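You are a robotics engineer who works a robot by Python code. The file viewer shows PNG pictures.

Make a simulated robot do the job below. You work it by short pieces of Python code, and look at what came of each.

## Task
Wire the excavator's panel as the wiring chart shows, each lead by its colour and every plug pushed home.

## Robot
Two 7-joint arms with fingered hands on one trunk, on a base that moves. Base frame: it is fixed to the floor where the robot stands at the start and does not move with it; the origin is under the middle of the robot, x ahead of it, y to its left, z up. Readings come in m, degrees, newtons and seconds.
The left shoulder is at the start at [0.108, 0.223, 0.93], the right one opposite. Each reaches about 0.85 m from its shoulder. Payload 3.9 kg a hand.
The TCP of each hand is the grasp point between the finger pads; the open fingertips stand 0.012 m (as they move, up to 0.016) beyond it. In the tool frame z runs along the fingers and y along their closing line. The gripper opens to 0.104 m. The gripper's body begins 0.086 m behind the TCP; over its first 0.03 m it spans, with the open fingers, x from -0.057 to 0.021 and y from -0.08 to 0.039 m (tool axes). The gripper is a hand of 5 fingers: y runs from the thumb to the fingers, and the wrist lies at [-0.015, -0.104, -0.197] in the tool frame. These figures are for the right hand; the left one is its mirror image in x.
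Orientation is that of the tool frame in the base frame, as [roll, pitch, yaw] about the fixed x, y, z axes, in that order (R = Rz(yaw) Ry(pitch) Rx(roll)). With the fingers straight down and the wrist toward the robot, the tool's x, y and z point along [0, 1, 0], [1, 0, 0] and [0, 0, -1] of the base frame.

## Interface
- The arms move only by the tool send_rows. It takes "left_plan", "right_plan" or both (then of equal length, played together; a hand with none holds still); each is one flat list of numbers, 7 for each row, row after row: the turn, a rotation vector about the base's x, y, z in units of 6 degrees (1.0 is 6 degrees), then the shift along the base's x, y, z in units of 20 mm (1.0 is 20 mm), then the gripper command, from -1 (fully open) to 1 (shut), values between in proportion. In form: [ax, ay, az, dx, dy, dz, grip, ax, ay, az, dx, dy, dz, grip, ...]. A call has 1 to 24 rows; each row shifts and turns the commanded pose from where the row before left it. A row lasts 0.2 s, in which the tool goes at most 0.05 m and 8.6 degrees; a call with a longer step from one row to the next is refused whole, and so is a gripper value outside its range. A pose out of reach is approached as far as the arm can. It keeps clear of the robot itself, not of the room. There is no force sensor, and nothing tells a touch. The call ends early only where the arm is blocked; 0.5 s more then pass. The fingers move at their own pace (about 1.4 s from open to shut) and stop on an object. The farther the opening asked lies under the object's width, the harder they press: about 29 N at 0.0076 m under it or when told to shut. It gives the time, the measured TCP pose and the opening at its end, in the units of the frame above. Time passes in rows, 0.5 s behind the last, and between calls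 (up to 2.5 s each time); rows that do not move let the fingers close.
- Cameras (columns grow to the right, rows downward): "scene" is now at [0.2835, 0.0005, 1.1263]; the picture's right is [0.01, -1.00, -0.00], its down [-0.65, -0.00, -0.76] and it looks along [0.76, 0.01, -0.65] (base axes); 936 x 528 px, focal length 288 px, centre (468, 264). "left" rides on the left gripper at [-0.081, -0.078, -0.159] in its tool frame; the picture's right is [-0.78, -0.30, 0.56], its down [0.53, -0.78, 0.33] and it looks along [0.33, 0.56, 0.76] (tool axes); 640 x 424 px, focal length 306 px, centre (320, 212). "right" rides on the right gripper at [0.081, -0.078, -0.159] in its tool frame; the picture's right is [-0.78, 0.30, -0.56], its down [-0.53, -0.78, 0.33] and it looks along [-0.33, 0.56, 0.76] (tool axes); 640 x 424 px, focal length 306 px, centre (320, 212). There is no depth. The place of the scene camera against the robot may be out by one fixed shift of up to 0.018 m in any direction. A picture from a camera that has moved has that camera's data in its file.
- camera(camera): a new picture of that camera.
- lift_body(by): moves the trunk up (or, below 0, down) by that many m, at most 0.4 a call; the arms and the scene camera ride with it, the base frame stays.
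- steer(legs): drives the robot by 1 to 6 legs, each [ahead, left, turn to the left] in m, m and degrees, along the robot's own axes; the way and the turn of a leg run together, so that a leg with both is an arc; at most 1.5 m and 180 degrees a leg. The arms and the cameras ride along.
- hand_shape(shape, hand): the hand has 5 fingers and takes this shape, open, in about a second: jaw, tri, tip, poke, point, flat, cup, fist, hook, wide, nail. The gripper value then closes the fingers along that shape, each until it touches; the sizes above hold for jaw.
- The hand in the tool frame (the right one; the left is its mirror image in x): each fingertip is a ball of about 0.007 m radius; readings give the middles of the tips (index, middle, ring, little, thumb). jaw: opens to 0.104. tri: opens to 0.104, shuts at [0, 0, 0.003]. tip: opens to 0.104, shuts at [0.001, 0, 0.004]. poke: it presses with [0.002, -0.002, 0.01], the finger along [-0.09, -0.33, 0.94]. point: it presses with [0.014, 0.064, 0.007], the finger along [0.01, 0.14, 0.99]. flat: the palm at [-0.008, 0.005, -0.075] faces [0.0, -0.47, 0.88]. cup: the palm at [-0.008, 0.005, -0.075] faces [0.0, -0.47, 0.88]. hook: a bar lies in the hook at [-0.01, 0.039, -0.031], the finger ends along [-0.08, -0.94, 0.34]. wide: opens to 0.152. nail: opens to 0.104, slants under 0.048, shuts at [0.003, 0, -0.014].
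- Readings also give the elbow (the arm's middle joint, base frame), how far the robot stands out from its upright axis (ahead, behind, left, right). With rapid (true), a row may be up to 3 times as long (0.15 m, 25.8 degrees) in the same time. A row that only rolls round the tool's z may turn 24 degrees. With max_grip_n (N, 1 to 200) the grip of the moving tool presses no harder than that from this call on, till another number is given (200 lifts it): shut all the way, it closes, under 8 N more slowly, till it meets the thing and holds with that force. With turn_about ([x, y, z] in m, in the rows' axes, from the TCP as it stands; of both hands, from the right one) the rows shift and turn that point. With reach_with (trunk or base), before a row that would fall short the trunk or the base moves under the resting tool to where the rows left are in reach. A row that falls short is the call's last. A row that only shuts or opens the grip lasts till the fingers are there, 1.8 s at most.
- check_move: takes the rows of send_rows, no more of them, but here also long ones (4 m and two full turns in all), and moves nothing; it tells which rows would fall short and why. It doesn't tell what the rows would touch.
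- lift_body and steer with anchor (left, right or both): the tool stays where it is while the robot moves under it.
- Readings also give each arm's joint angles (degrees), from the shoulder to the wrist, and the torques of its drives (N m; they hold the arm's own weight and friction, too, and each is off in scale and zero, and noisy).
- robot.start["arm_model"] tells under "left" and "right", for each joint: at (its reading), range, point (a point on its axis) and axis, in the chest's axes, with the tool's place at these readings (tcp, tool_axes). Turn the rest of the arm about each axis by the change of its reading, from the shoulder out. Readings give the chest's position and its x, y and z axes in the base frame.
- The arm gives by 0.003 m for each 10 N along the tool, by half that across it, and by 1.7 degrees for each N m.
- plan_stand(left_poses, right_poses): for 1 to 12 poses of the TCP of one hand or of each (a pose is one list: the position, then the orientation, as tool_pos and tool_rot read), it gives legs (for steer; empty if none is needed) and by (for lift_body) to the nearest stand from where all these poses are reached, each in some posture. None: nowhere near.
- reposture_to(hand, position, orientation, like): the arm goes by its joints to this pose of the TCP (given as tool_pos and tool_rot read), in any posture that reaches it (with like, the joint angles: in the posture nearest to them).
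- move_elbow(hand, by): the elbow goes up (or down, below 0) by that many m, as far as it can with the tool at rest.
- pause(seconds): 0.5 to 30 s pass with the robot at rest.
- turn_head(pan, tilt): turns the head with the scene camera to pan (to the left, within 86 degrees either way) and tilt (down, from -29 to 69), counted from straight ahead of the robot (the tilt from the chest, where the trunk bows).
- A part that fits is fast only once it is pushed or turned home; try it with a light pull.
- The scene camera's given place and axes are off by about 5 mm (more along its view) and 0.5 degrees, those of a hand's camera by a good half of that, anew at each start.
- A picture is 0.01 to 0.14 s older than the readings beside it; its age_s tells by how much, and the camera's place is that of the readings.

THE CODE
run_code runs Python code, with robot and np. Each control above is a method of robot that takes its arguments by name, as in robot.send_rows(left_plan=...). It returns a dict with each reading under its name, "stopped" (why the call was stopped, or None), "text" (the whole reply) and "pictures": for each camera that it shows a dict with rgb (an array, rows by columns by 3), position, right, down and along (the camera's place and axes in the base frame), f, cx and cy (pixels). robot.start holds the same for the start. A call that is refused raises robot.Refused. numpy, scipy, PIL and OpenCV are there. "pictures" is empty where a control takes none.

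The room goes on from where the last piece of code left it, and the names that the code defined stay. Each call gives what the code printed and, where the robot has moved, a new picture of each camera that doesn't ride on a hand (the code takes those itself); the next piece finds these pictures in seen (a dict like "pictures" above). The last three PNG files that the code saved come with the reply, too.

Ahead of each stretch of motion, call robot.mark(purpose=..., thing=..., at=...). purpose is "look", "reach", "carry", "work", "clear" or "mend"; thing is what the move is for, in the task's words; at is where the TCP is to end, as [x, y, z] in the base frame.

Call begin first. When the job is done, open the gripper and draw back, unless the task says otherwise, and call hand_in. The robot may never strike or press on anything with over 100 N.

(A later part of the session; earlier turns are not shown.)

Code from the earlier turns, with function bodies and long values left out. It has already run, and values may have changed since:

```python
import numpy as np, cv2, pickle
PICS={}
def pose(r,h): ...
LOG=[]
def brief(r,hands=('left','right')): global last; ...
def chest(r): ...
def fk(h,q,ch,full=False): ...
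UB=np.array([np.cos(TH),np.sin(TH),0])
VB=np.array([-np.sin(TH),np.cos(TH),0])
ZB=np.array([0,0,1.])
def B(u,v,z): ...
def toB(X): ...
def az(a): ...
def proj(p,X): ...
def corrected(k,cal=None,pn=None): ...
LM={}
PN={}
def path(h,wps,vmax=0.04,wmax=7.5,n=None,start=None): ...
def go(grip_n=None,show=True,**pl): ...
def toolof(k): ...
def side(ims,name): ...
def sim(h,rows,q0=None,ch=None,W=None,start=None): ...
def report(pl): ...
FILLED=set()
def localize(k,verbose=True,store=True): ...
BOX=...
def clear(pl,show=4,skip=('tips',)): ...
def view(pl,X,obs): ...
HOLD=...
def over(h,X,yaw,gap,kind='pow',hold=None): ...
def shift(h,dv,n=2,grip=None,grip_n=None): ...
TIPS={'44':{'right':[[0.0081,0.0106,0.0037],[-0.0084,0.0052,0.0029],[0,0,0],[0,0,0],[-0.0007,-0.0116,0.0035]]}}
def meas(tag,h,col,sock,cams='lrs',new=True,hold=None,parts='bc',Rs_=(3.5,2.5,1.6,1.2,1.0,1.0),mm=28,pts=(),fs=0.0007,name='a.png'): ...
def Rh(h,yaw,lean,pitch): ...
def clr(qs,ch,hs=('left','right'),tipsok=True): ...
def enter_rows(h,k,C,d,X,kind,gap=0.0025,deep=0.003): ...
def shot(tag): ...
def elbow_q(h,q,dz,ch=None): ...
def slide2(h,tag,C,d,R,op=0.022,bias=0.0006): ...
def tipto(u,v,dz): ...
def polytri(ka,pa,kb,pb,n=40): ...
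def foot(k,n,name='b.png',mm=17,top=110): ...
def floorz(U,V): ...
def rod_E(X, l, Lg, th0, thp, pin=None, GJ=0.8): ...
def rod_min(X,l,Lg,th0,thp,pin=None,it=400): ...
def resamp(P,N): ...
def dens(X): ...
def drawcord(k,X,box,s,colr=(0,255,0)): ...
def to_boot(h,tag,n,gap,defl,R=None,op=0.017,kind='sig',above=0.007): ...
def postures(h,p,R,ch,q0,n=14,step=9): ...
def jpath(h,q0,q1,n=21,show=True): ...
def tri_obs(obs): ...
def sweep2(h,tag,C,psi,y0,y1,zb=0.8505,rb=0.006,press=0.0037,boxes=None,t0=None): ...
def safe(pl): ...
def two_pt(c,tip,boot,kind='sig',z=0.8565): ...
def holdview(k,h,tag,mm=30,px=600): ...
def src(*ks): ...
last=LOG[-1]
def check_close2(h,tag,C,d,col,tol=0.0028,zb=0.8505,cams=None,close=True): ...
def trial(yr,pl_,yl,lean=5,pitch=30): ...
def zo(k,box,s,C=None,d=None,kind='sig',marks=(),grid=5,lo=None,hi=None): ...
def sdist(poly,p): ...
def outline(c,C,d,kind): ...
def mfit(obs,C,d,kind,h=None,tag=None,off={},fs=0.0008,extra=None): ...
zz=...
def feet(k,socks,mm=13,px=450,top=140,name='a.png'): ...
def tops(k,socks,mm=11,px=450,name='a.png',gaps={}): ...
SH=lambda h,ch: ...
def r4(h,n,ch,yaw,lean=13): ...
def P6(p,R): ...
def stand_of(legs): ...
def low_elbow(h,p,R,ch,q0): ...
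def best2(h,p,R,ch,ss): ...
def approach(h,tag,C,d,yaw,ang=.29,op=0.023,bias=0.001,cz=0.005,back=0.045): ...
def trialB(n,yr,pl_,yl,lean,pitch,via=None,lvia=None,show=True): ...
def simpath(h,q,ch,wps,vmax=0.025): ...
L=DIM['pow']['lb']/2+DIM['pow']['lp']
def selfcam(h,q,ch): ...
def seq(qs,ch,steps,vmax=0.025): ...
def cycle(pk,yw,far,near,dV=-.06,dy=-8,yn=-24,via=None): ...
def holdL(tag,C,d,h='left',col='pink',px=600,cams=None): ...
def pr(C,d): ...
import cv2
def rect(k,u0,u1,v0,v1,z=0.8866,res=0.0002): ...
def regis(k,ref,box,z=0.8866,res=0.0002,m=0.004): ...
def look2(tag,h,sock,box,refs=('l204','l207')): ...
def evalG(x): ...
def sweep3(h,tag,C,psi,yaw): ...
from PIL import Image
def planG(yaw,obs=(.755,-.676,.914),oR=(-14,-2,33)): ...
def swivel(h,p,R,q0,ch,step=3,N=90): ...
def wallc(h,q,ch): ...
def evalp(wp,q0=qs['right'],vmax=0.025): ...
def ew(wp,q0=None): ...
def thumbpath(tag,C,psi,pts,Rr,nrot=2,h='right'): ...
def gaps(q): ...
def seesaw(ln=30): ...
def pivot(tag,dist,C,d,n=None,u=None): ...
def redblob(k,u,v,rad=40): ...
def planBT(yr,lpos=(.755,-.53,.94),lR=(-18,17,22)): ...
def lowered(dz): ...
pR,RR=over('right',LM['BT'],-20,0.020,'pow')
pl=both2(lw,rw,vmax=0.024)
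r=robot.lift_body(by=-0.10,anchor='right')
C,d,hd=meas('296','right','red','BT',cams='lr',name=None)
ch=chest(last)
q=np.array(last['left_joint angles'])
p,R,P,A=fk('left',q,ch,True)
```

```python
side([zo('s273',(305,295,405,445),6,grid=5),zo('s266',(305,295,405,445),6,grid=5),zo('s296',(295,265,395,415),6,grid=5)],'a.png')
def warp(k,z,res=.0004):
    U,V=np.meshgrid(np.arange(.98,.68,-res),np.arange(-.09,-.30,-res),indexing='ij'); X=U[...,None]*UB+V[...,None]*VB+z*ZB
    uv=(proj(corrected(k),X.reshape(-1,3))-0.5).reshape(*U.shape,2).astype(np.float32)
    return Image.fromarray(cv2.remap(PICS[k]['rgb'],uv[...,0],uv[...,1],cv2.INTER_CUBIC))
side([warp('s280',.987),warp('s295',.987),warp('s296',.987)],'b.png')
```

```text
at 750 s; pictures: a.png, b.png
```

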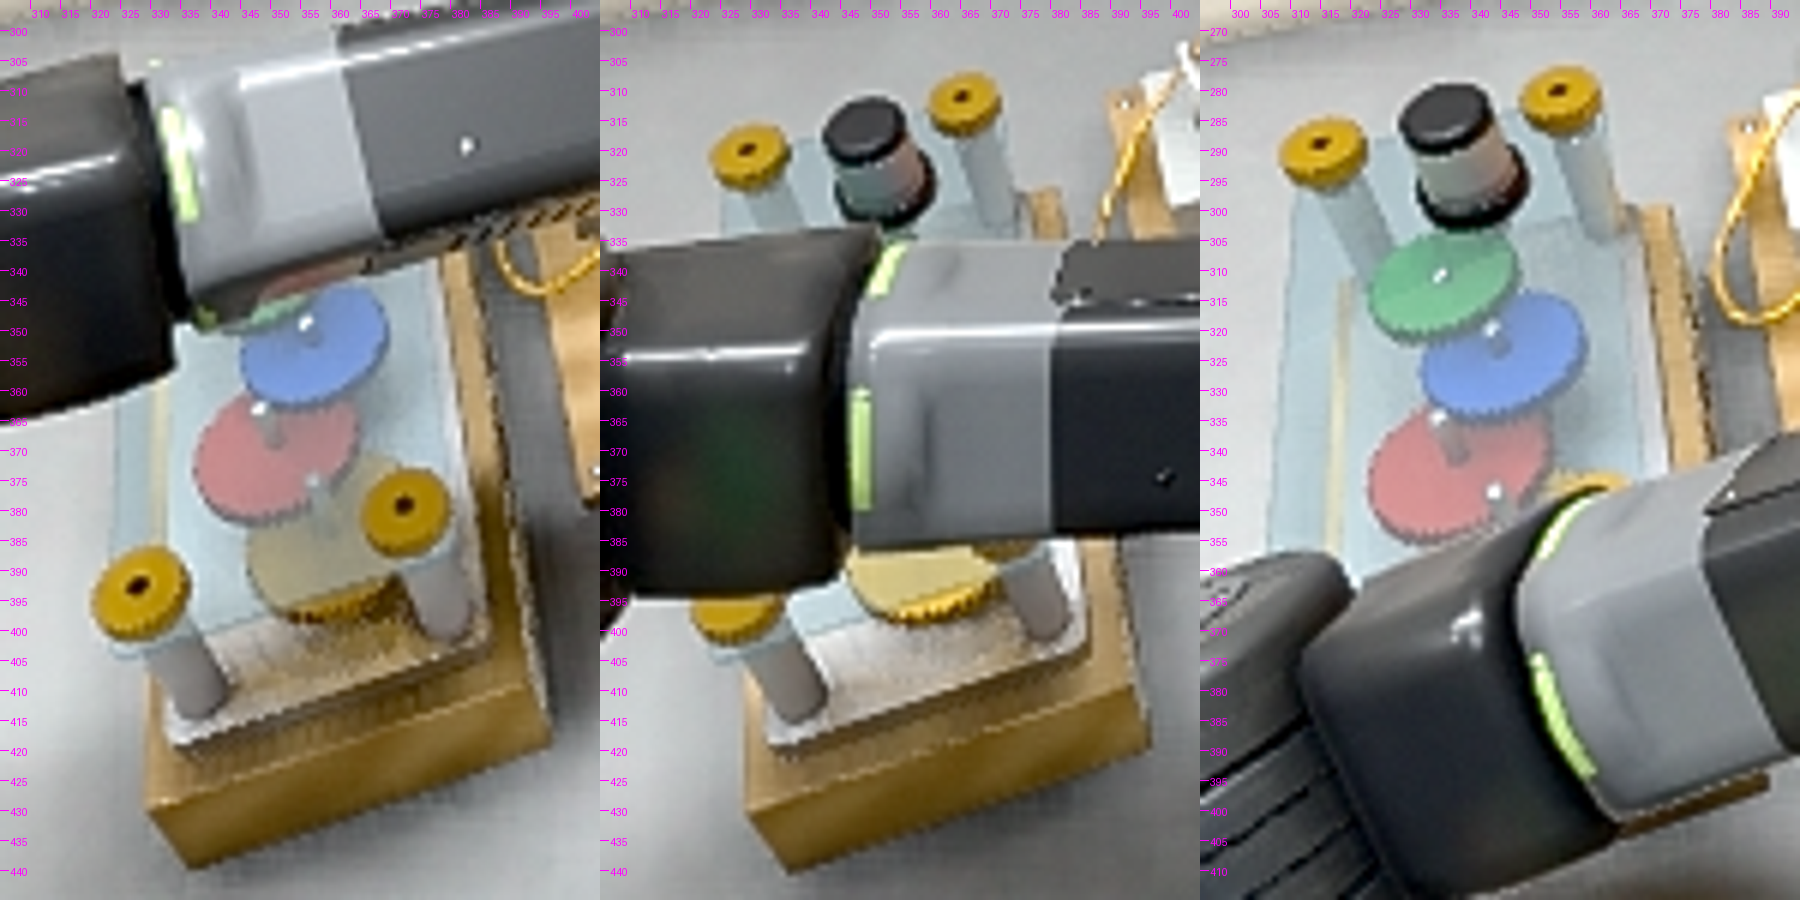

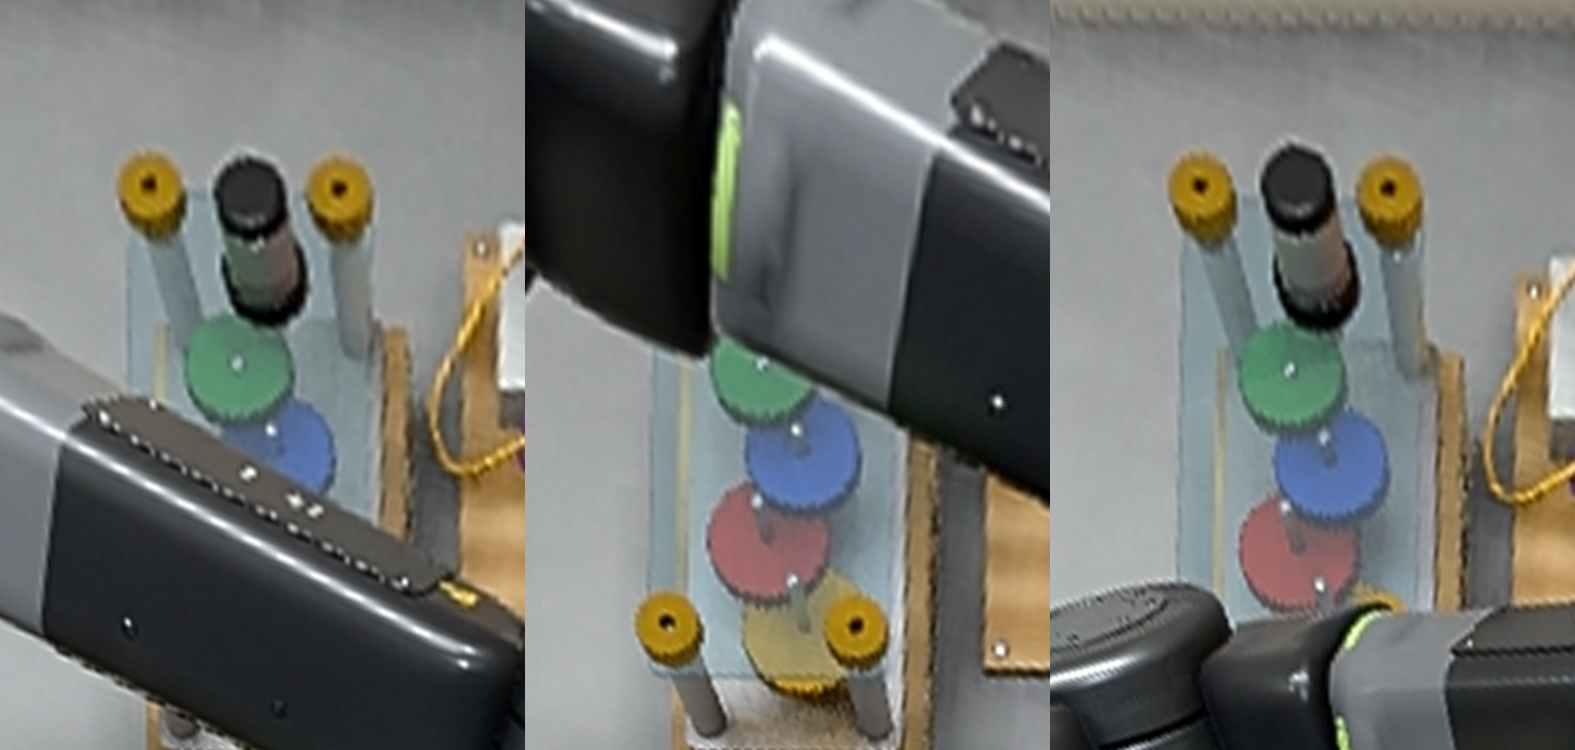

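```python
KN=[B(.7312,-.1468,.987),B(.730,-.2222,.987)]
gp=[k+az(a)*.0125-ZB*dz for k in KN for a in range(0,360,20) for dz in(0,.009)]+[B(.718,v,.974) for v in np.arange(-.235,-.134,.005)]+[B(u,-.135,.974) for u in np.arange(.72,.8,.01)]
gp=np.array(gp)
def geargap(q,ch):
    p,R,P,A=fk('left',q,ch,True); E,W,S=P[3],P[5],P[1]; a=A[3]; v=gp-E; h=v@a; rr=np.linalg.norm(v-np.outer(h,a),axis=1)
    dr_,dh=rr-.042,np.abs(h)-.038; D=np.hypot(np.maximum(dr_,0),np.maximum(dh,0))+np.minimum(np.maximum(dr_,dh),0)-.006
    def seg(A_,B_,r):
        t=np.clip((gp-A_)@(B_-A_)/((B_-A_)@(B_-A_)),0.15,1); return (np.linalg.norm(gp-A_-np.outer(t,B_-A_),axis=1)-r).min()
    return round(D.min(),4),round(seg(E,W,.042),4),round(seg(E,S,.048),4),toB(gp[D.argmin()]).round(3).tolist()
print('now',geargap(q,ch))
p,R=fk('left',q,ch); qq=q.copy()
for i in range(12):
    qq=elbow_q('left',qq,0.012,ch); print('   ',geargap(qq,ch))
for dv in (B(0,0,.03),B(-.02,0,.02),B(0,-.03,.02),B(0,.02,.03)):
    rows=np.zeros((4,7)); rows[:,3:6]=dv/.02/4; o=sim('left',rows); print(toB(dv),[geargap(x[0],ch)[0] for x in o],o[-1][1].round(3))
```

```text
now (np.float64(0.0001), np.float64(0.0249), np.float64(0.0518), [0.719, -0.143, 0.987])
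elbow [ 0.679 -0.129  1.01 ] q [ 59.   2. -74. 102.   3. -84.  83.] minV -0.131
    (np.float64(0.0007), np.float64(0.0224), np.float64(0.0499), [0.719, -0.143, 0.987])
elbow [ 0.688 -0.127  1.024] q [ 62.   3. -77. 102.   5. -83.  86.] minV -0.128
    (np.float64(0.0003), np.float64(0.0243), np.float64(0.0511), [0.719, -0.143, 0.987])
elbow [ 0.696 -0.125  1.039] q [ 66.   4. -80. 102.   7. -83.  90.] minV -0.126
    (np.float64(-0.001), np.float64(0.0302), np.float64(0.055), [0.719, -0.143, 0.987])
elbow [ 0.704 -0.125  1.055] q [ 69.   4. -83. 102.   9. -82.  93.] minV -0.125
    (np.float64(0.0111), np.float64(0.0392), np.float64(0.0615), [0.725, -0.136, 0.987])
elbow [ 0.71  -0.125  1.071] q [ 72.   4. -86. 102.  11. -82.  97.] minV -0.125
    (np.float64(0.0283), np.float64(0.0502), np.float64(0.07), [0.733, -0.134, 0.987])
elbow [ 0.714 -0.126  1.083] q [ 74.   5. -89. 102.  13. -81.  99.] minV -0.126
    (np.float64(0.0417), np.float64(0.0595), np.float64(0.0774), [0.741, -0.139, 0.987])
elbow [ 0.718 -0.126  1.096] q [ 77.   5. -91. 102.  14. -81. 102.] minV -0.126
    (np.float64(0.0552), np.float64(0.0693), np.float64(0.0856), [0.743, -0.143, 0.987])
elbow [ 0.721 -0.128  1.108] q [ 79.   4. -93. 102.  16. -80. 104.] minV -0.128
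    (np.float64(0.0688), np.float64(0.0788), np.float64(0.0944), [0.744, -0.147, 0.987])
elbow [ 0.723 -0.129  1.121] q [ 82.   4. -96. 102.  17. -79. 107.] minV -0.129
    (np.float64(0.0822), np.float64(0.0868), np.float64(0.1036), [0.743, -0.151, 0.987])
elbow [ 0.725 -0.132  1.134] q [ 84.   4. -98. 102.  19. -79. 109.] minV -0.132
    (np.float64(0.0952), np.float64(0.0948), np.float64(0.1133), [0.737, -0.158, 0.987])
elbow [ 0.726 -0.134  1.147] q [  86.    4. -100.  102.   20.  -78.  112.] minV -0.134
    (np.float64(0.1079), np.float64(0.1026), np.float64(0.1232), [0.733, -0.159, 0.987])
elbow [ 0.726 -0.137  1.159] q [  89.    3. -103.  102.   21.  -77.  114.] minV -0.137
    (np.float64(0.1202), np.float64(0.1103), np.float64(0.1334), [0.729, -0.159, 0.987])
[0.   0.   0.03] [np.float64(0.0002), np.float64(0.0004), np.float64(0.0008), np.float64(0.0012)] [ 0.675 -0.139  1.009]
[-0.02 -0.    0.02] [np.float64(0.0), np.float64(0.0001), np.float64(0.0004), np.float64(0.0009)] [ 0.668 -0.141  1.001]
[-0.   -0.03  0.02] [np.float64(0.0005), np.float64(0.0021), np.float64(0.005), np.float64(0.009)] [ 0.667 -0.163  1.011]
[0.   0.02 0.03] [np.float64(0.0005), np.float64(0.001), np.float64(0.0015), np.float64(0.002)] [ 0.678 -0.121  1.006]
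at 750 s; pictures: none, as the robot has not moved
```

```python
import io,contextlib
pL_,RL_=pose(last,'left')
for dv,Rn in [(B(0,-.04,0),(-18,17,22)),(B(0,-.055,0),(-18,17,22)),(B(-.02,-.04,0),(-18,17,22)),(B(-.03,-.04,-.01),(-18,17,22)),(B(-.02,-.04,0),(-12,15,24)),(B(-.02,-.05,-.01),(-18,17,26)),(B(-.04,-.04,-.02),(-18,17,22))]:
    rows=path('left',[(pL_+dv,Rh('left',*Rn),1)],vmax=.015); o=sim('left',rows); qq=o[-1][0]; g=[]
    with contextlib.redirect_stdout(io.StringIO()):
        for i in range(8):
            qq=elbow_q('left',qq,0.012,ch); g.append(geargap(qq,ch)[0])
    print(toB(dv).round(3),Rn,[float(geargap(x[0],ch)[0]) for x in o],'swivel min',min(g),o[-1][0].round(),o[-1][1].round(3)); clear({'left':rows},3); view({'left':rows},LM['BT']+ZB*.008,'left')
```

```text
[-0.   -0.04  0.  ] (-18, 17, 22) [0.0002, 0.0024, 0.0075, 0.0104] swivel min 0.0088 [ 58.  -5. -72.  93.  -0. -81.  80.] [ 0.661 -0.167  1.005]
[(-0.009, 'l:gear', 0, 'elbow'), (0.041, 'l:gearbase', 0, 'elbow'), (0.061, 'l:pOC', 1, 'tips')]
left cam sees at [429. 186.] dist 0.345 elev 36.0 az -36 [(0.031, 'r:thumb'), (0.046, 'l:wrist'), (0.05, 'r:thenar')]
head [(0.015, 'l:wrist'), (0.024, 'l:bracket'), (0.024, 'l:cam')]
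[ 0.    -0.055  0.   ] (-18, 17, 22) [0.0002, 0.0026, 0.008, 0.0155, 0.0196] swivel min 0.018 [ 58.  -8. -72.  89.  -0. -80.  80.] [ 0.657 -0.18   1.009]
[(-0.009, 'l:gear', 0, 'elbow'), (0.041, 'l:gearbase', 0, 'elbow'), (0.061, 'l:pOC', 1, 'tips')]
left cam sees at [419. 194.] dist 0.338 elev 37.0 az -33 [(0.029, 'r:thumb'), (0.046, 'l:wrist'), (0.048, 'r:thenar')]
head [(0.005, 'l:wrist'), (0.018, 'l:palm'), (0.02, 'l:flange')]
[-0.02 -0.04  0.  ] (-18, 17, 22) [0.0002, 0.0028, 0.0086, 0.0121] swivel min 0.0119 [ 57.  -6. -73.  95.  -2. -84.  81.] [ 0.656 -0.171  1.001]
[(-0.009, 'l:gear', 0, 'elbow'), (0.041, 'l:gearbase', 0, 'elbow'), (0.065, 'l:pOC', 0, 'tips')]
left cam sees at [416. 181.] dist 0.358 elev 35.0 az -34 [(0.032, 'r:thumb'), (0.046, 'l:wrist'), (0.051, 'r:thenar')]
head [(0.02, 'l:wrist'), (0.025, 'l:mcp'), (0.025, 'l:palm')]
[-0.03 -0.04 -0.01] (-18, 17, 22) [-0.0001, 0.001, 0.004, 0.0086, 0.0113] swivel min 0.0121 [ 56.  -6. -74.  96.  -3. -85.  82.] [ 0.651 -0.171  0.994]
[(-0.009, 'l:gear', 0, 'elbow'), (0.04, 'l:gearbase', 0, 'elbow'), (0.065, 'l:pOB', 0, 'tips')]
left cam sees at [408. 171.] dist 0.359 elev 33.0 az -33 [(0.034, 'r:thumb'), (0.046, 'l:wrist'), (0.053, 'r:thenar')]
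head [(0.023, 'l:mcp'), (0.031, 'l:fing'), (0.031, 'l:palm')]
[-0.02 -0.04  0.  ] (-12, 15, 24) [0.0006, 0.0072, 0.0203, 0.0239] swivel min 0.0238 [ 57. -10. -75.  92.  -7. -91.  84.] [ 0.646 -0.191  1.003]
[(-0.007, 'l:gear', 0, 'elbow'), (0.042, 'l:gearbase', 0, 'elbow'), (0.065, 'l:pOC', 0, 'tips')]
left cam sees at [439. 181.] dist 0.35 elev 34.0 az -30 [(0.031, 'r:thumb'), (0.046, 'l:wrist'), (0.05, 'r:thenar')]
head [(0.019, 'l:palm'), (0.021, 'l:mcp'), (0.022, 'l:wrist')]
[-0.02 -0.05 -0.01] (-18, 17, 26) [-0.0, 0.0013, 0.0051, 0.0107, 0.0139] swivel min 0.0147 [ 56.  -7. -76.  93.  -7. -82.  83.] [ 0.65  -0.174  0.995]
[(-0.009, 'l:gear', 0, 'elbow'), (0.04, 'l:gearbase', 0, 'elbow'), (0.064, 'l:pOB', 0, 'tips')]
left cam sees at [411. 187.] dist 0.35 elev 32.0 az -32 [(0.034, 'r:thumb'), (0.046, 'l:wrist'), (0.052, 'l:thenar')]
head [(0.019, 'l:mcp'), (0.025, 'l:fing'), (0.027, 'l:palm')]
[-0.04 -0.04 -0.02] (-18, 17, 22) [-0.0002, 0.0007, 0.0035, 0.0099, 0.0135] swivel min 0.0119 [ 54.  -6. -76.  96.  -5. -85.  83.] [ 0.646 -0.171  0.988]
[(-0.008, 'l:gear', 0, 'elbow'), (0.04, 'l:gearbase', 1, 'elbow'), (0.066, 'l:pOB', 0, 'tips')]
left cam sees at [400. 161.] dist 0.361 elev 31.0 az -32 [(0.035, 'r:thumb'), (0.046, 'l:wrist'), (0.054, 'l:thenar')]
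head [(0.025, 'l:mcp'), (0.031, 'r:thumb'), (0.035, 'l:fing')]
at 750 s; pictures: none, as the robot has not moved
```

```python
tgl=pL_+B(-.02,-.04,0)
rows=path('left',[(tgl,Rh('left',-12,15,24),1)],vmax=.012); pl={'left':rows}
if safe(pl):
    robot.mark(purpose='mend',thing='left elbow off the sample gearbox',at=tgl.tolist())
    r=go(**pl); ch=chest(last); q=np.array(last['left_joint angles']); print(geargap(q,ch),toB(np.array(r['left_elbow'])),r['left_joint torques'],np.array(r['left_fingertips'])[[0,1,4]].tolist())
    qq=q.copy(); g=[]
    with contextlib.redirect_stdout(io.StringIO()):
        for i in range(10):
            qq=elbow_q('left',qq,0.012,ch); g.append(float(geargap(qq,ch)[0]))
    print(g,qq.round())
```

```text
safe
t 751.8 stopped None base [0.3949, -0.1463, 2.2] chest [0.3784, -0.1506, 1.1829]
  left [0.876, -0.3279, 0.9638] [155.0, 13.4, 88.9] open 0.0076 q [62.5, -8.4, -79.7, 92.4, -1.7, -91.3, 89.8] elbow [0.6926, 0.0214, 1.0276]
(np.float64(0.0247), np.float64(0.041), np.float64(0.0661), [0.718, -0.218, 0.987]) [ 0.6673 -0.1867  1.0276] [12.52, -3.87, 4.61, 2.55, -1.0, 0.41, 0.01] [[-0.0087, 0.0103, 0.0042], [0.0091, 0.0104, 0.0044], [0.0001, -0.0096, 0.003]]
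[0.0238, 0.0232, 0.0313, 0.0455, 0.0619, 0.079, 0.0914, 0.1037, 0.1157, 0.1276] [  90.   -9. -104.   92.   24.  -85.  118.]
at 752 s; pictures: scene
```

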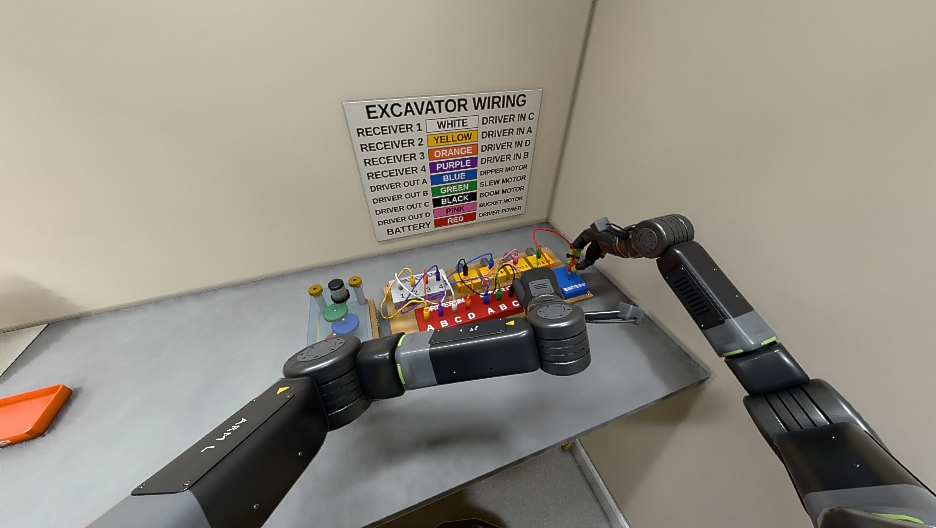

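```python
qs={h:np.array(last[h+'_joint angles'],float) for h in('left','right')}
pR,RR=over('right',LM['BT'],-20,0.0,'pow',hold=hd)
for dz in (.06,.09):
    q0=dict(qs); q0['left']=elbow_q('left',qs['left'],dz,ch)
    for yl in (-26,-34):
        pP,RP=over('left',LM['PW'],yl,-0.012,'pow')
        q2=seq(q0,ch,[(f'obs',None,[(pR+ZB*.06,RR,None),(B(.775,-.75,.96),Rh('right',-14,0,25),None),(B(.755,-.745,.914),Rh('right',-14,-2,33),None)]),(f'PW {yl}',[(B(.79,-.615,.945),RP,None),(pP+ZB*.022,RP,None),(pP,RP,None)],None)])
robot.mark(purpose='mend',thing='left elbow off the sample gearbox',at=pose(last,'left')[0].tolist())
r=robot.move_elbow(hand='left',by=0.08); brief(r,('left',)); ch=chest(last); print(toB(np.array(r['left_elbow'])),geargap(np.array(r['left_joint angles']),ch))
C,d,hd=meas('297','right','red','BT',cams='lr',name=None,hold=hd); print(TIPS['297'])
zz('297',C,d,'pow',[LM['BT']],cams='lrs',mm=36,X=C+d*.016)
```

```text
elbow [ 0.692 -0.192  1.09 ] q [ 75.  -7. -91.  92.  11. -90. 104.] minV -0.192
## obs 8 [('rwallR', 0.012), ('arms', 0.027), ('lgear', 0.042)]
    right [8, 52, -11, 112, 14, -39, 39] mg 31 q6max -39 err 0.0 E [ 0.27 -0.74  0.98] minV -0.765 minZ 0.98 selfcam 0.057
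## PW -26 8 [('lpOD', -0.0), ('lpOC', 0.019), ('rwallR', 0.039)]
    left [75, -16, -81, 45, 44, -51, 64] mg 6 q6max -50 err 0.0 E [ 0.67 -0.24  1.1 ] minV -0.236 minZ 1.09 selfcam 0.07
## obs 8 [('rwallR', 0.012), ('arms', 0.027), ('lgear', 0.042)]
    right [8, 52, -11, 112, 14, -39, 39] mg 31 q6max -39 err 0.0 E [ 0.27 -0.74  0.98] minV -0.765 minZ 0.98 selfcam 0.057
## PW -34 9 [('lpOD', 0.005), ('lpOC', 0.025), ('rwallR', 0.039)]
    left [76, -16, -81, 42, 53, -47, 51] mg 7 q6max -46 err 0.0 E [ 0.67 -0.23  1.1 ] minV -0.233 minZ 1.09 selfcam 0.068
elbow [ 0.698 -0.195  1.118] q [ 81.  -8. -96.  92.  16. -89. 109.] minV -0.195
## obs 8 [('rwallR', 0.012), ('arms', 0.027), ('lgear', 0.068)]
    right [8, 52, -11, 112, 14, -39, 39] mg 31 q6max -39 err 0.0 E [ 0.27 -0.74  0.98] minV -0.765 minZ 0.98 selfcam 0.057
## PW -26 8 [('lpOD', -0.0), ('lpOC', 0.019), ('rwallR', 0.039)]
    left [78, -16, -86, 45, 49, -49, 66] mg 6 q6max -48 err 0.0 E [ 0.67 -0.24  1.11] minV -0.235 minZ 1.11 selfcam 0.069
## obs 8 [('rwallR', 0.012), ('arms', 0.027), ('lgear', 0.068)]
    right [8, 52, -11, 112, 14, -39, 39] mg 31 q6max -39 err 0.0 E [ 0.27 -0.74  0.98] minV -0.765 minZ 0.98 selfcam 0.057
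## PW -34 9 [('lpOD', 0.005), ('lpOC', 0.025), ('rwallR', 0.039)]
    left [78, -15, -87, 42, 59, -44, 53] mg 7 q6max -44 err 0.0 E [ 0.67 -0.23  1.11] minV -0.232 minZ 1.11 selfcam 0.069
t 752.8 stopped None base [0.3949, -0.1463, 2.2] chest [0.3794, -0.1505, 1.1797]
  left [0.8758, -0.3283, 0.9637] [155.1, 13.4, 88.8] open 0.0076 q [78.3, -7.6, -93.6, 92.6, 13.4, -89.7, 106.4] elbow [0.7244, 0.0262, 1.1031]
[ 0.6991 -0.1916  1.1031] (np.float64(0.0618), np.float64(0.0778), np.float64(0.0958), [0.724, -0.211, 0.987])
l297 2 marks rms 0.16 pn [0.5 0.1 0.1] [-0.01 -0.04  0.04]
r297 2 marks rms 0.05 pn [ 0.2 -0.1  0.4] [-0.   -0.02 -0.01]
s297 2 marks rms 0.13 pn [-0.3  0.2 -0. ] [-0.05  0.02  0.08]
predicted tip-socket mm [ 1.   3.9 20.3] d [ 0.031  0.092 -0.995]
fit n [26, 24] rms 0.66 C [ 0.8343 -0.7213  0.9277] d [ 0.02   0.065 -0.998] sd mm [0.25 0.08 0.29] deg [0.7 0.3]
in tool [0.0006 0.0011 0.0087] [-0.253 -0.101  0.962] finger dist [11.1 12.4 12.5]
tip-socket mm [ 1.2  2.5 18.6] centre-socket [ 0.8  1.1 40.8]
{'left': [[-0.0087, 0.0103, 0.0042], [0.0091, 0.0104, 0.0044], [0.0251, -0.005, -0.0653], [0.0371, -0.0049, -0.0709], [0.0001, -0.0096, 0.003]], 'right': [[0.0087, 0.0106, 0.0042], [-0.0093, 0.0077, 0.0044], [-0.025, -0.0042, -0.0653], [-0.0372, -0.006, -0.0715], [-0.0008, -0.0107, 0.0034]]}
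at 753 s; pictures: scene, a.png
```

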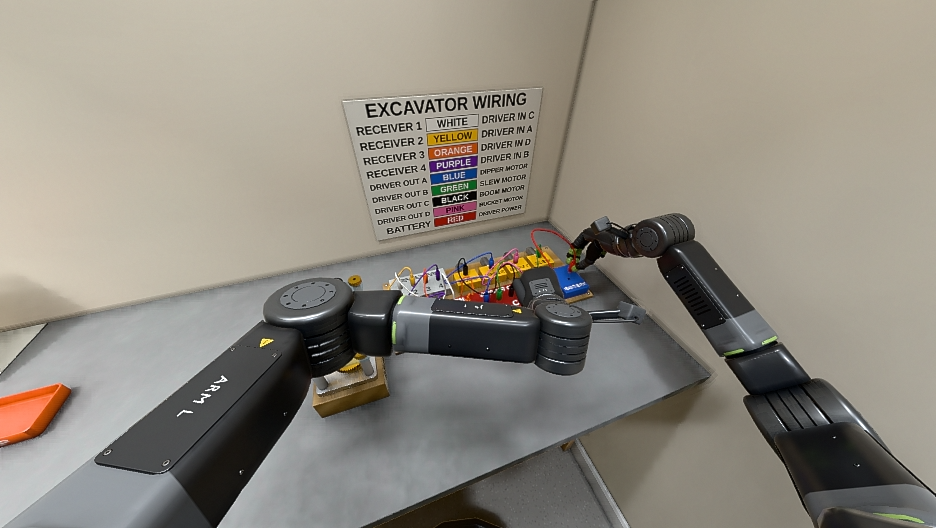

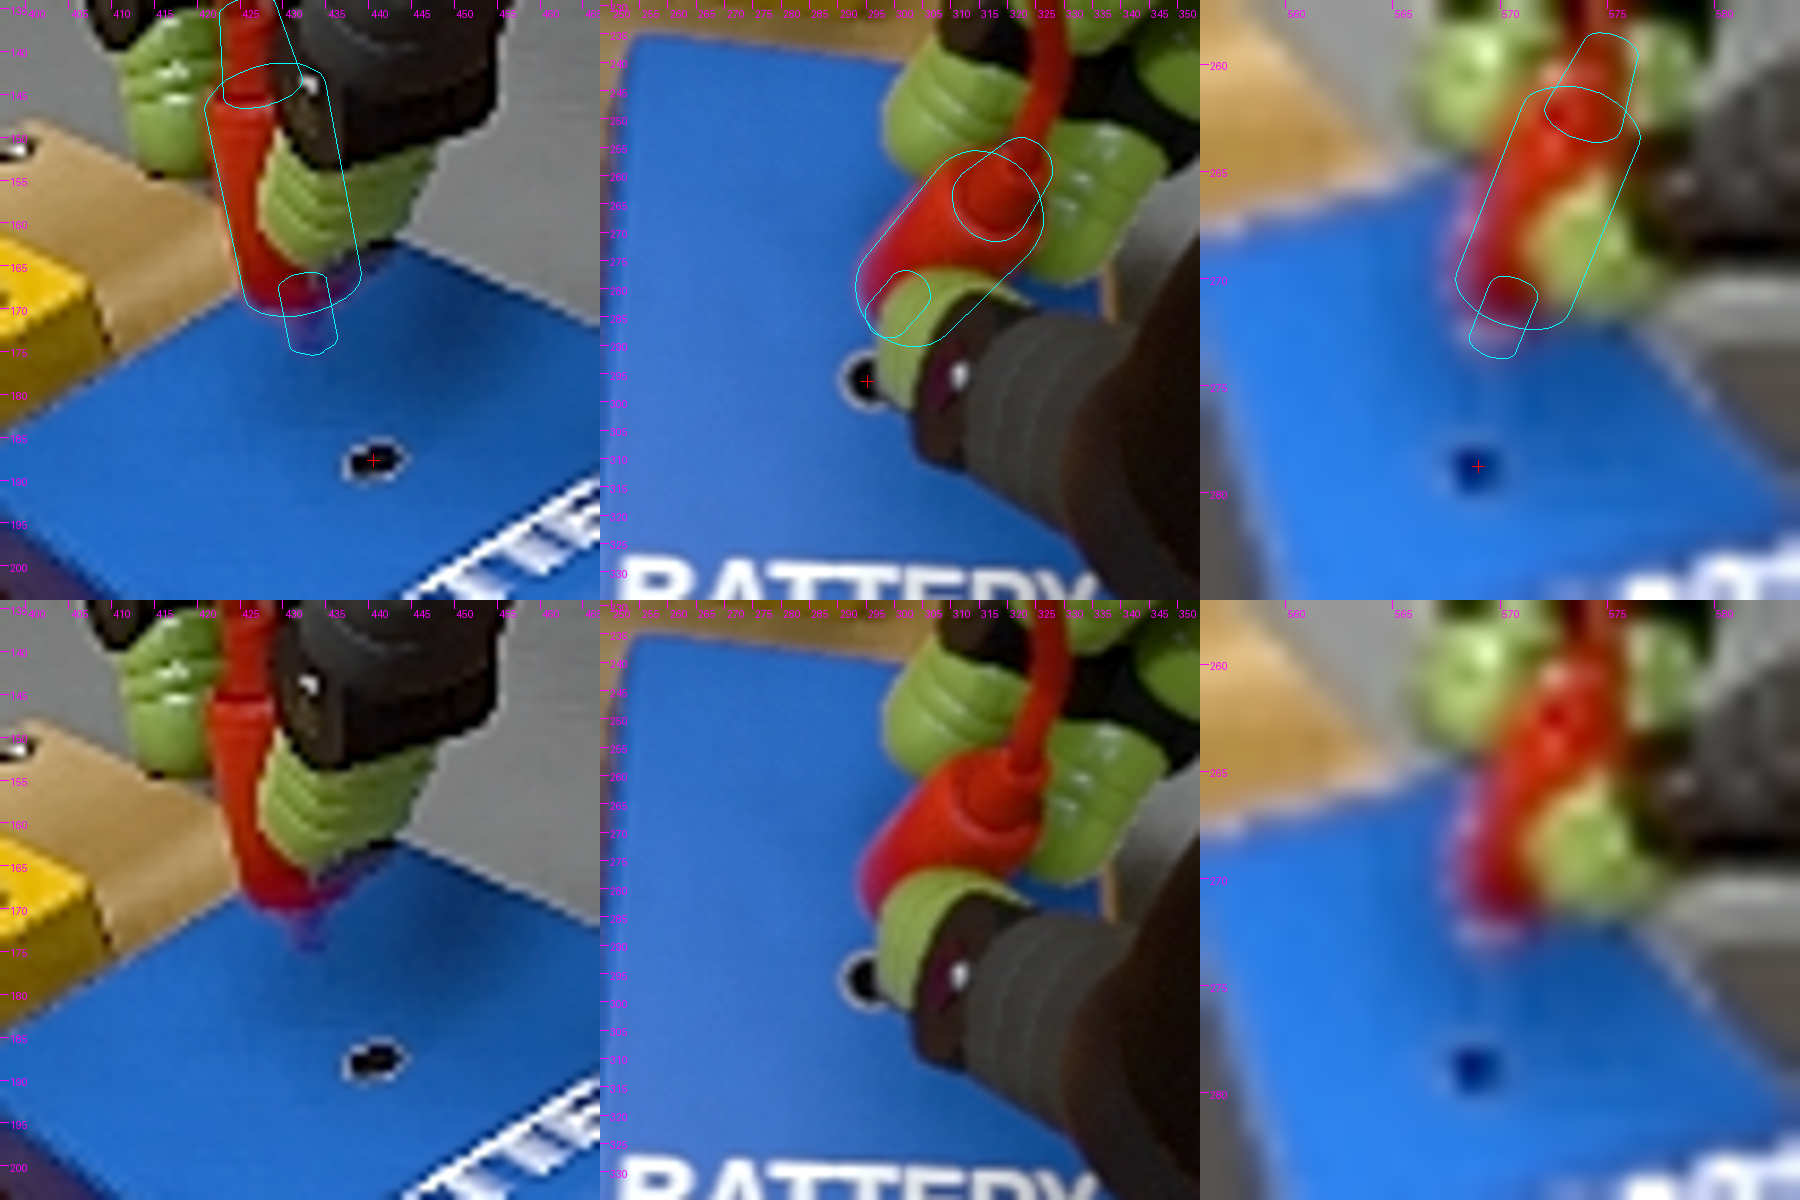

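```python
HOLD['right']=hd
rows,pn=enter_rows('right','297',C,d,LM['BT'],'pow',gap=.003,deep=.003)
pl={'right':rows[:-3]}; report(pl); clear(pl)
if safe(pl):
    robot.mark(purpose='carry',thing='red plug into BATTERY socket',at=pn.tolist())
    r=go(**pl)
    C,d,hd=meas('298','right','red','BT',cams='lr',name=None); print(TIPS['298']['right'])
    zz('298',C,d,'pow',[LM['BT']],cams='lrs',mm=26,X=C+d*.014)
```

```text
turn 3.9 shift mm [ -0.6  -0.6 -15.3]
right 3 q [ 42.  43. -25.  88.  49. -65.  26.] elbow end [ 0.4  -0.74  1.  ] minV -0.739 minZ 1.003 wrist [ 0.69 -0.74  1.09] err 0.0 margin 50.0
[(0.031, 'r:wallR', 0, 'wrist'), (0.059, 'arms', 2, ('mcp', 'cam')), (0.065, 'r:pSlew', 2, 'fing'), (0.073, 'r:panel', 2, 'thenar')]
safe
t 753.8 stopped None base [0.3949, -0.1463, 2.2] chest [0.3793, -0.1504, 1.1797]
  right [1.0095, -0.4425, 0.9194] [174.1, -14.7, 89.1] open 0.0068 q [42.4, 43.2, -25.0, 87.5, 48.6, -65.3, 26.3] elbow [0.607, -0.5827, 1.0074]
l298 2 marks rms 0.59 pn [ 0.9  0.2 -0.4] [ 0.03 -0.02  0.05]
r298 1 marks rms 0.29 pn [-1.3 -0.5  2.4] [-0.01  0.05 -0.12]
s298 1 marks rms 0.06 pn [-0.3  0.2 -0.2] [0.01 0.06 0.04]
predicted tip-socket mm [-1.4  0.4  5.2] d [-0.003  0.003 -1.   ]
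fit n [16, 19] rms 0.98 C [ 0.8308 -0.7203  0.919 ] d [ 0.068 -0.017 -0.998] sd mm [0.43 0.14 0.69] deg [0.8 0.5]
in tool [ 0.003  -0.0004  0.0043] [-0.249 -0.028  0.968] finger dist [12.3 14.4 11. ]
tip-socket mm [-1.2  1.7  9.9] centre-socket [-2.7  2.1 32.1]
[[0.0087, 0.0106, 0.0042], [-0.0093, 0.0077, 0.0044], [-0.025, -0.0042, -0.0653], [-0.0372, -0.006, -0.0715], [-0.0008, -0.0107, 0.0034]]
at 754 s; pictures: scene, a.png
```

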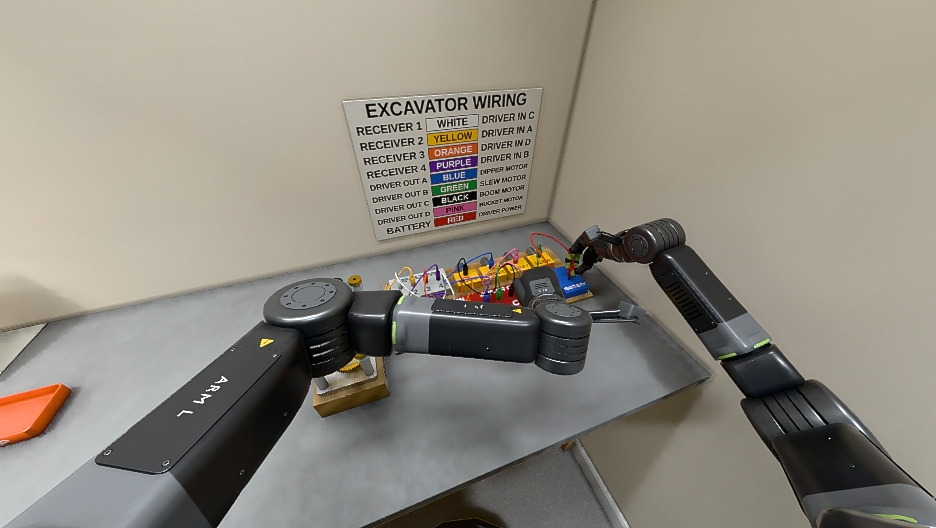

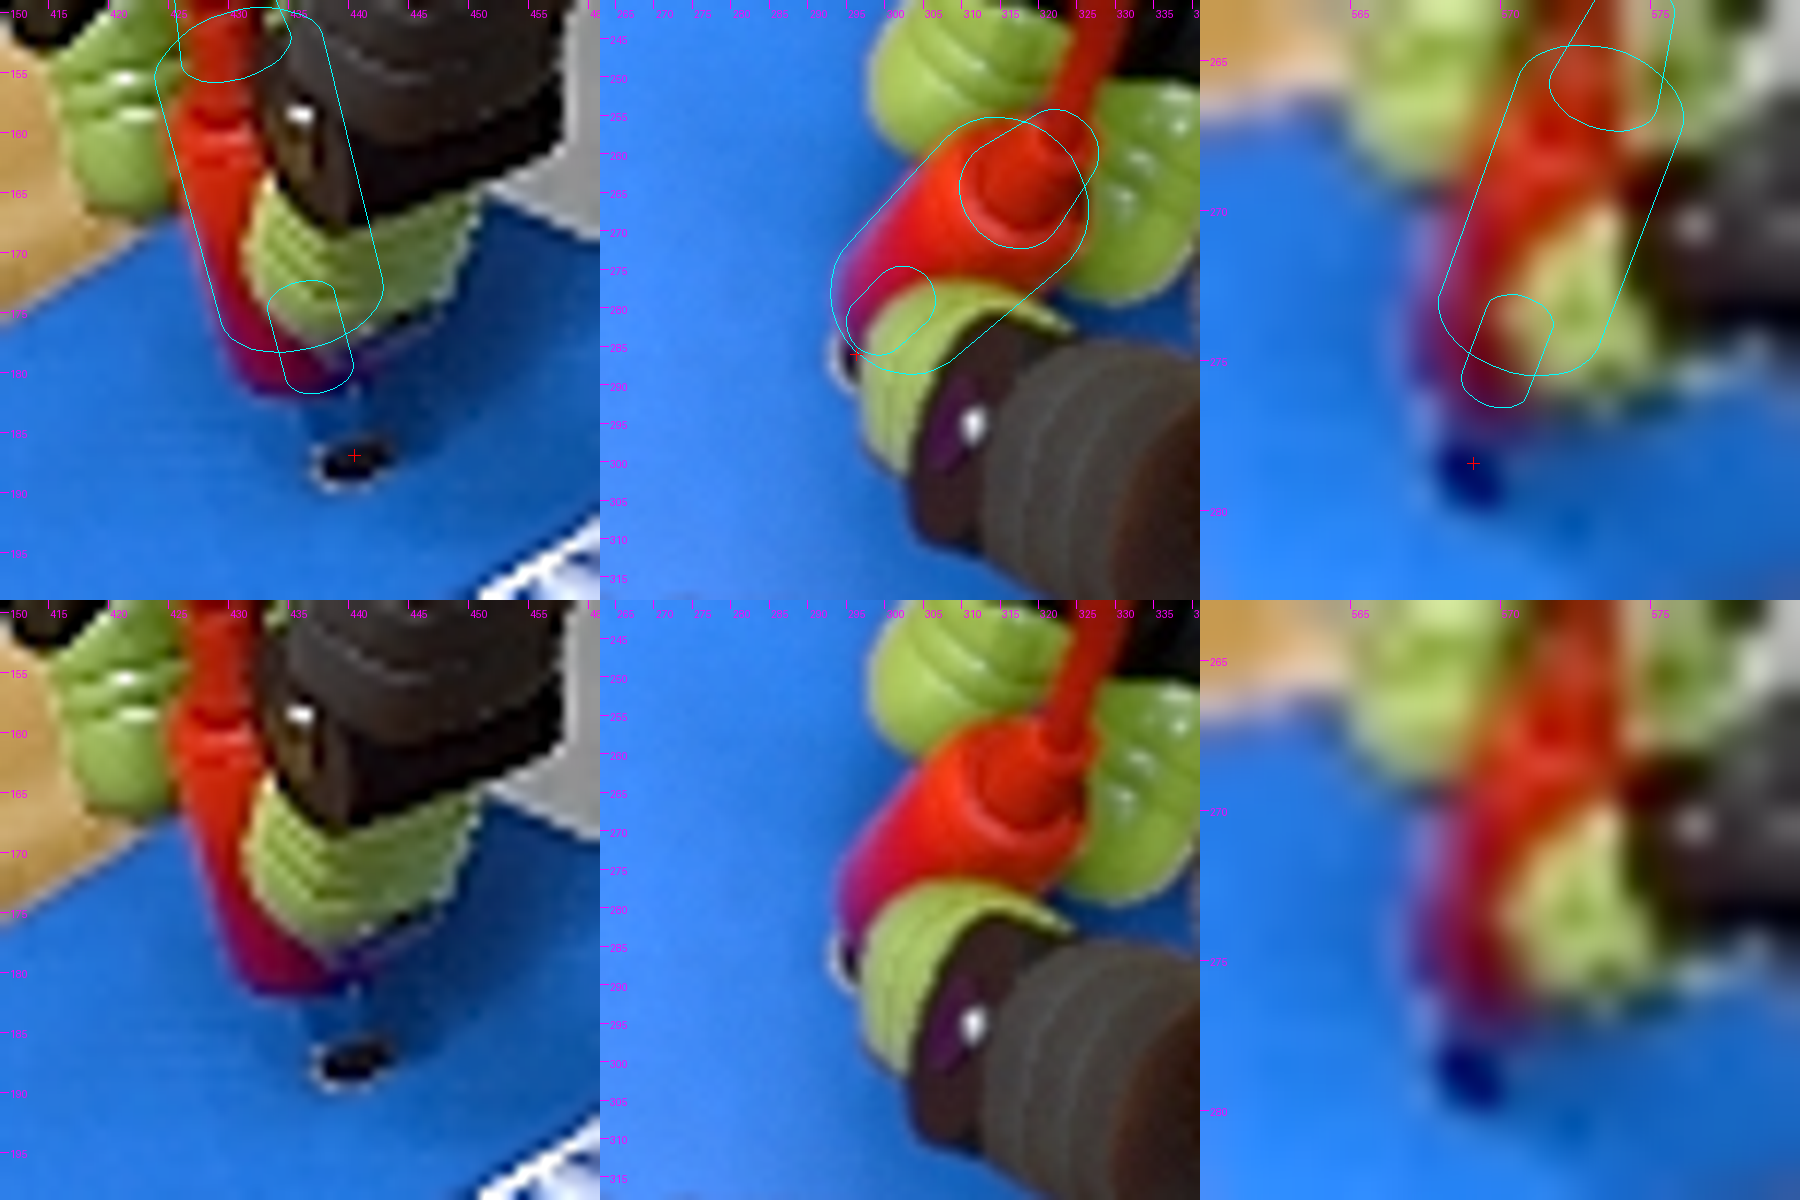

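```python
FILLED.add('BT')
PN['l298']=PN['l297'].copy(); PN['s298']=PN['s297'].copy(); PN['r298']=np.zeros(6); localize('r298')
boxBT=(.797,.812,-.745,-.690)
for ref in ('r297','r296','r295'): dd=regis('r298',ref,boxBT,z=.8869)[0]
pT,RT=toolof('r298'); C=pT+RT@HOLD['right'][0]; d=RT@HOLD['right'][1]; print('predicted tip',((toB(C+d*L)-toB(LM['BT']))*1000).round(1),toB(d).round(3))
C,d,hd=meas('298','right','red','BT',cams='lr',name=None,new=False)
zz('298',C,d,'pow',[LM['BT']],cams='lrs',mm=26,X=C+d*.014)
```

```text
r298 1 marks rms 0.02 pn [-0.3 -0.1 -0.1] [-0.    0.02  0.  ]
r298 r297 true - seen (U,V) mm [ 0.  -0.2] score 0.98
r298 r296 true - seen (U,V) mm [0.2 0. ] score 0.97
r298 r295 true - seen (U,V) mm [0.2 0. ] score 0.98
predicted tip [-0.1  0.7  2.7] [-0.003  0.003 -1.   ]
predicted tip-socket mm [-0.1  0.7  2.7] d [-0.003  0.003 -1.   ]
fit n [25, 23] rms 0.74 C [ 0.8334 -0.7216  0.9126] d [ 0.007  0.007 -1.   ] sd mm [0.26 0.09 0.32] deg [0.7 0.4]
in tool [0.0009 0.001  0.008 ] [-0.246 -0.093  0.965] finger dist [11.2 12.6 12.4]
tip-socket mm [0.  0.9 3.4] centre-socket [-0.2  0.8 25.7]
at 754 s; pictures: a.png
```

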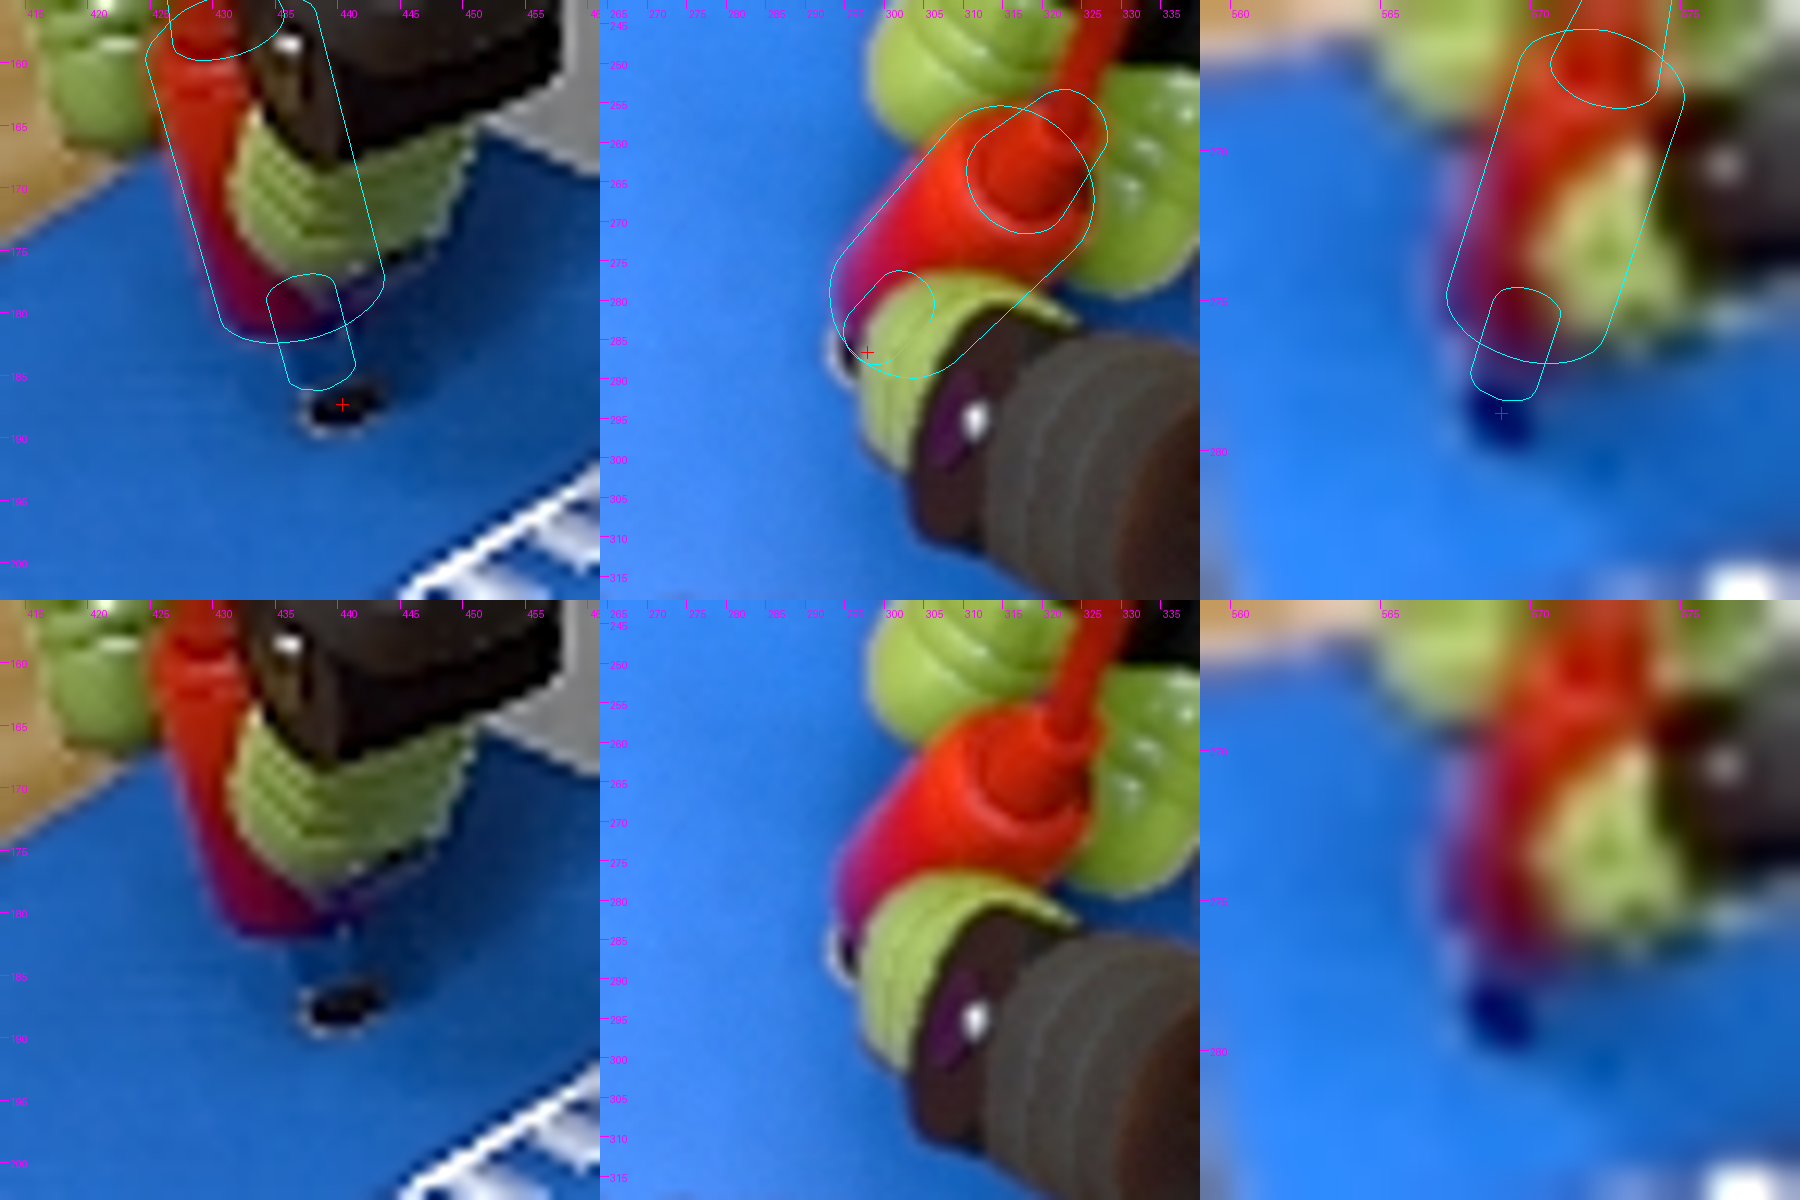

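```python
HOLD['right']=hd; r0=last
r=shift('right',B(0,-.0006,-0.0075),n=3)
def lookBT(tag):
    shot(tag); PN['l'+tag]=PN['l297'].copy(); PN['s'+tag]=PN['s297'].copy()
    pT,RT=toolof('r'+tag); C=pT+RT@HOLD['right'][0]; d=RT@HOLD['right'][1]; print('predicted tip',((toB(C+d*L)-toB(LM['BT']))*1000).round(1),toB(d).round(3)); return C,d
C,d=lookBT('299')
C,d,hd=meas('299','right','red','BT',cams='lr',name=None,new=False)
zz('299',C,d,'pow',[LM['BT']],cams='lrs',mm=26,X=C+d*.014)
```

```text
t 754.8 stopped None base [0.3949, -0.1463, 2.2] chest [0.3782, -0.1489, 1.1821]
 moved mm [ 0.4 -1.2 -5.3] asked [-0.  -0.6 -7.5] F (array([-3.4,  0. ,  4.2]), array([-1.58, -1.23, -0.85, -1.22,  0.12, -0.31, -0.07])) open 0.0067 [[0.0087, 0.0106, 0.0042], [-0.0093, 0.0077, 0.0044], [-0.0008, -0.0107, 0.0034]]
predicted tip [-0.  -0.1 -1.6] [ 0.01   0.005 -1.   ]
predicted tip-socket mm [-0.  -0.1 -1.6] d [ 0.01   0.005 -1.   ]
fit n [25, 22] rms 0.79 C [ 0.8335 -0.7226  0.9077] d [ 0.016  0.011 -1.   ] sd mm [0.28 0.09 0.34] deg [0.7 0.4]
in tool [0.001  0.0012 0.0079] [-0.239 -0.09   0.967] finger dist [11.  12.6 12.5]
tip-socket mm [ 0.3  0.1 -1.5] centre-socket [-0.1 -0.2 20.8]
at 755 s; pictures: scene, a.png
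```

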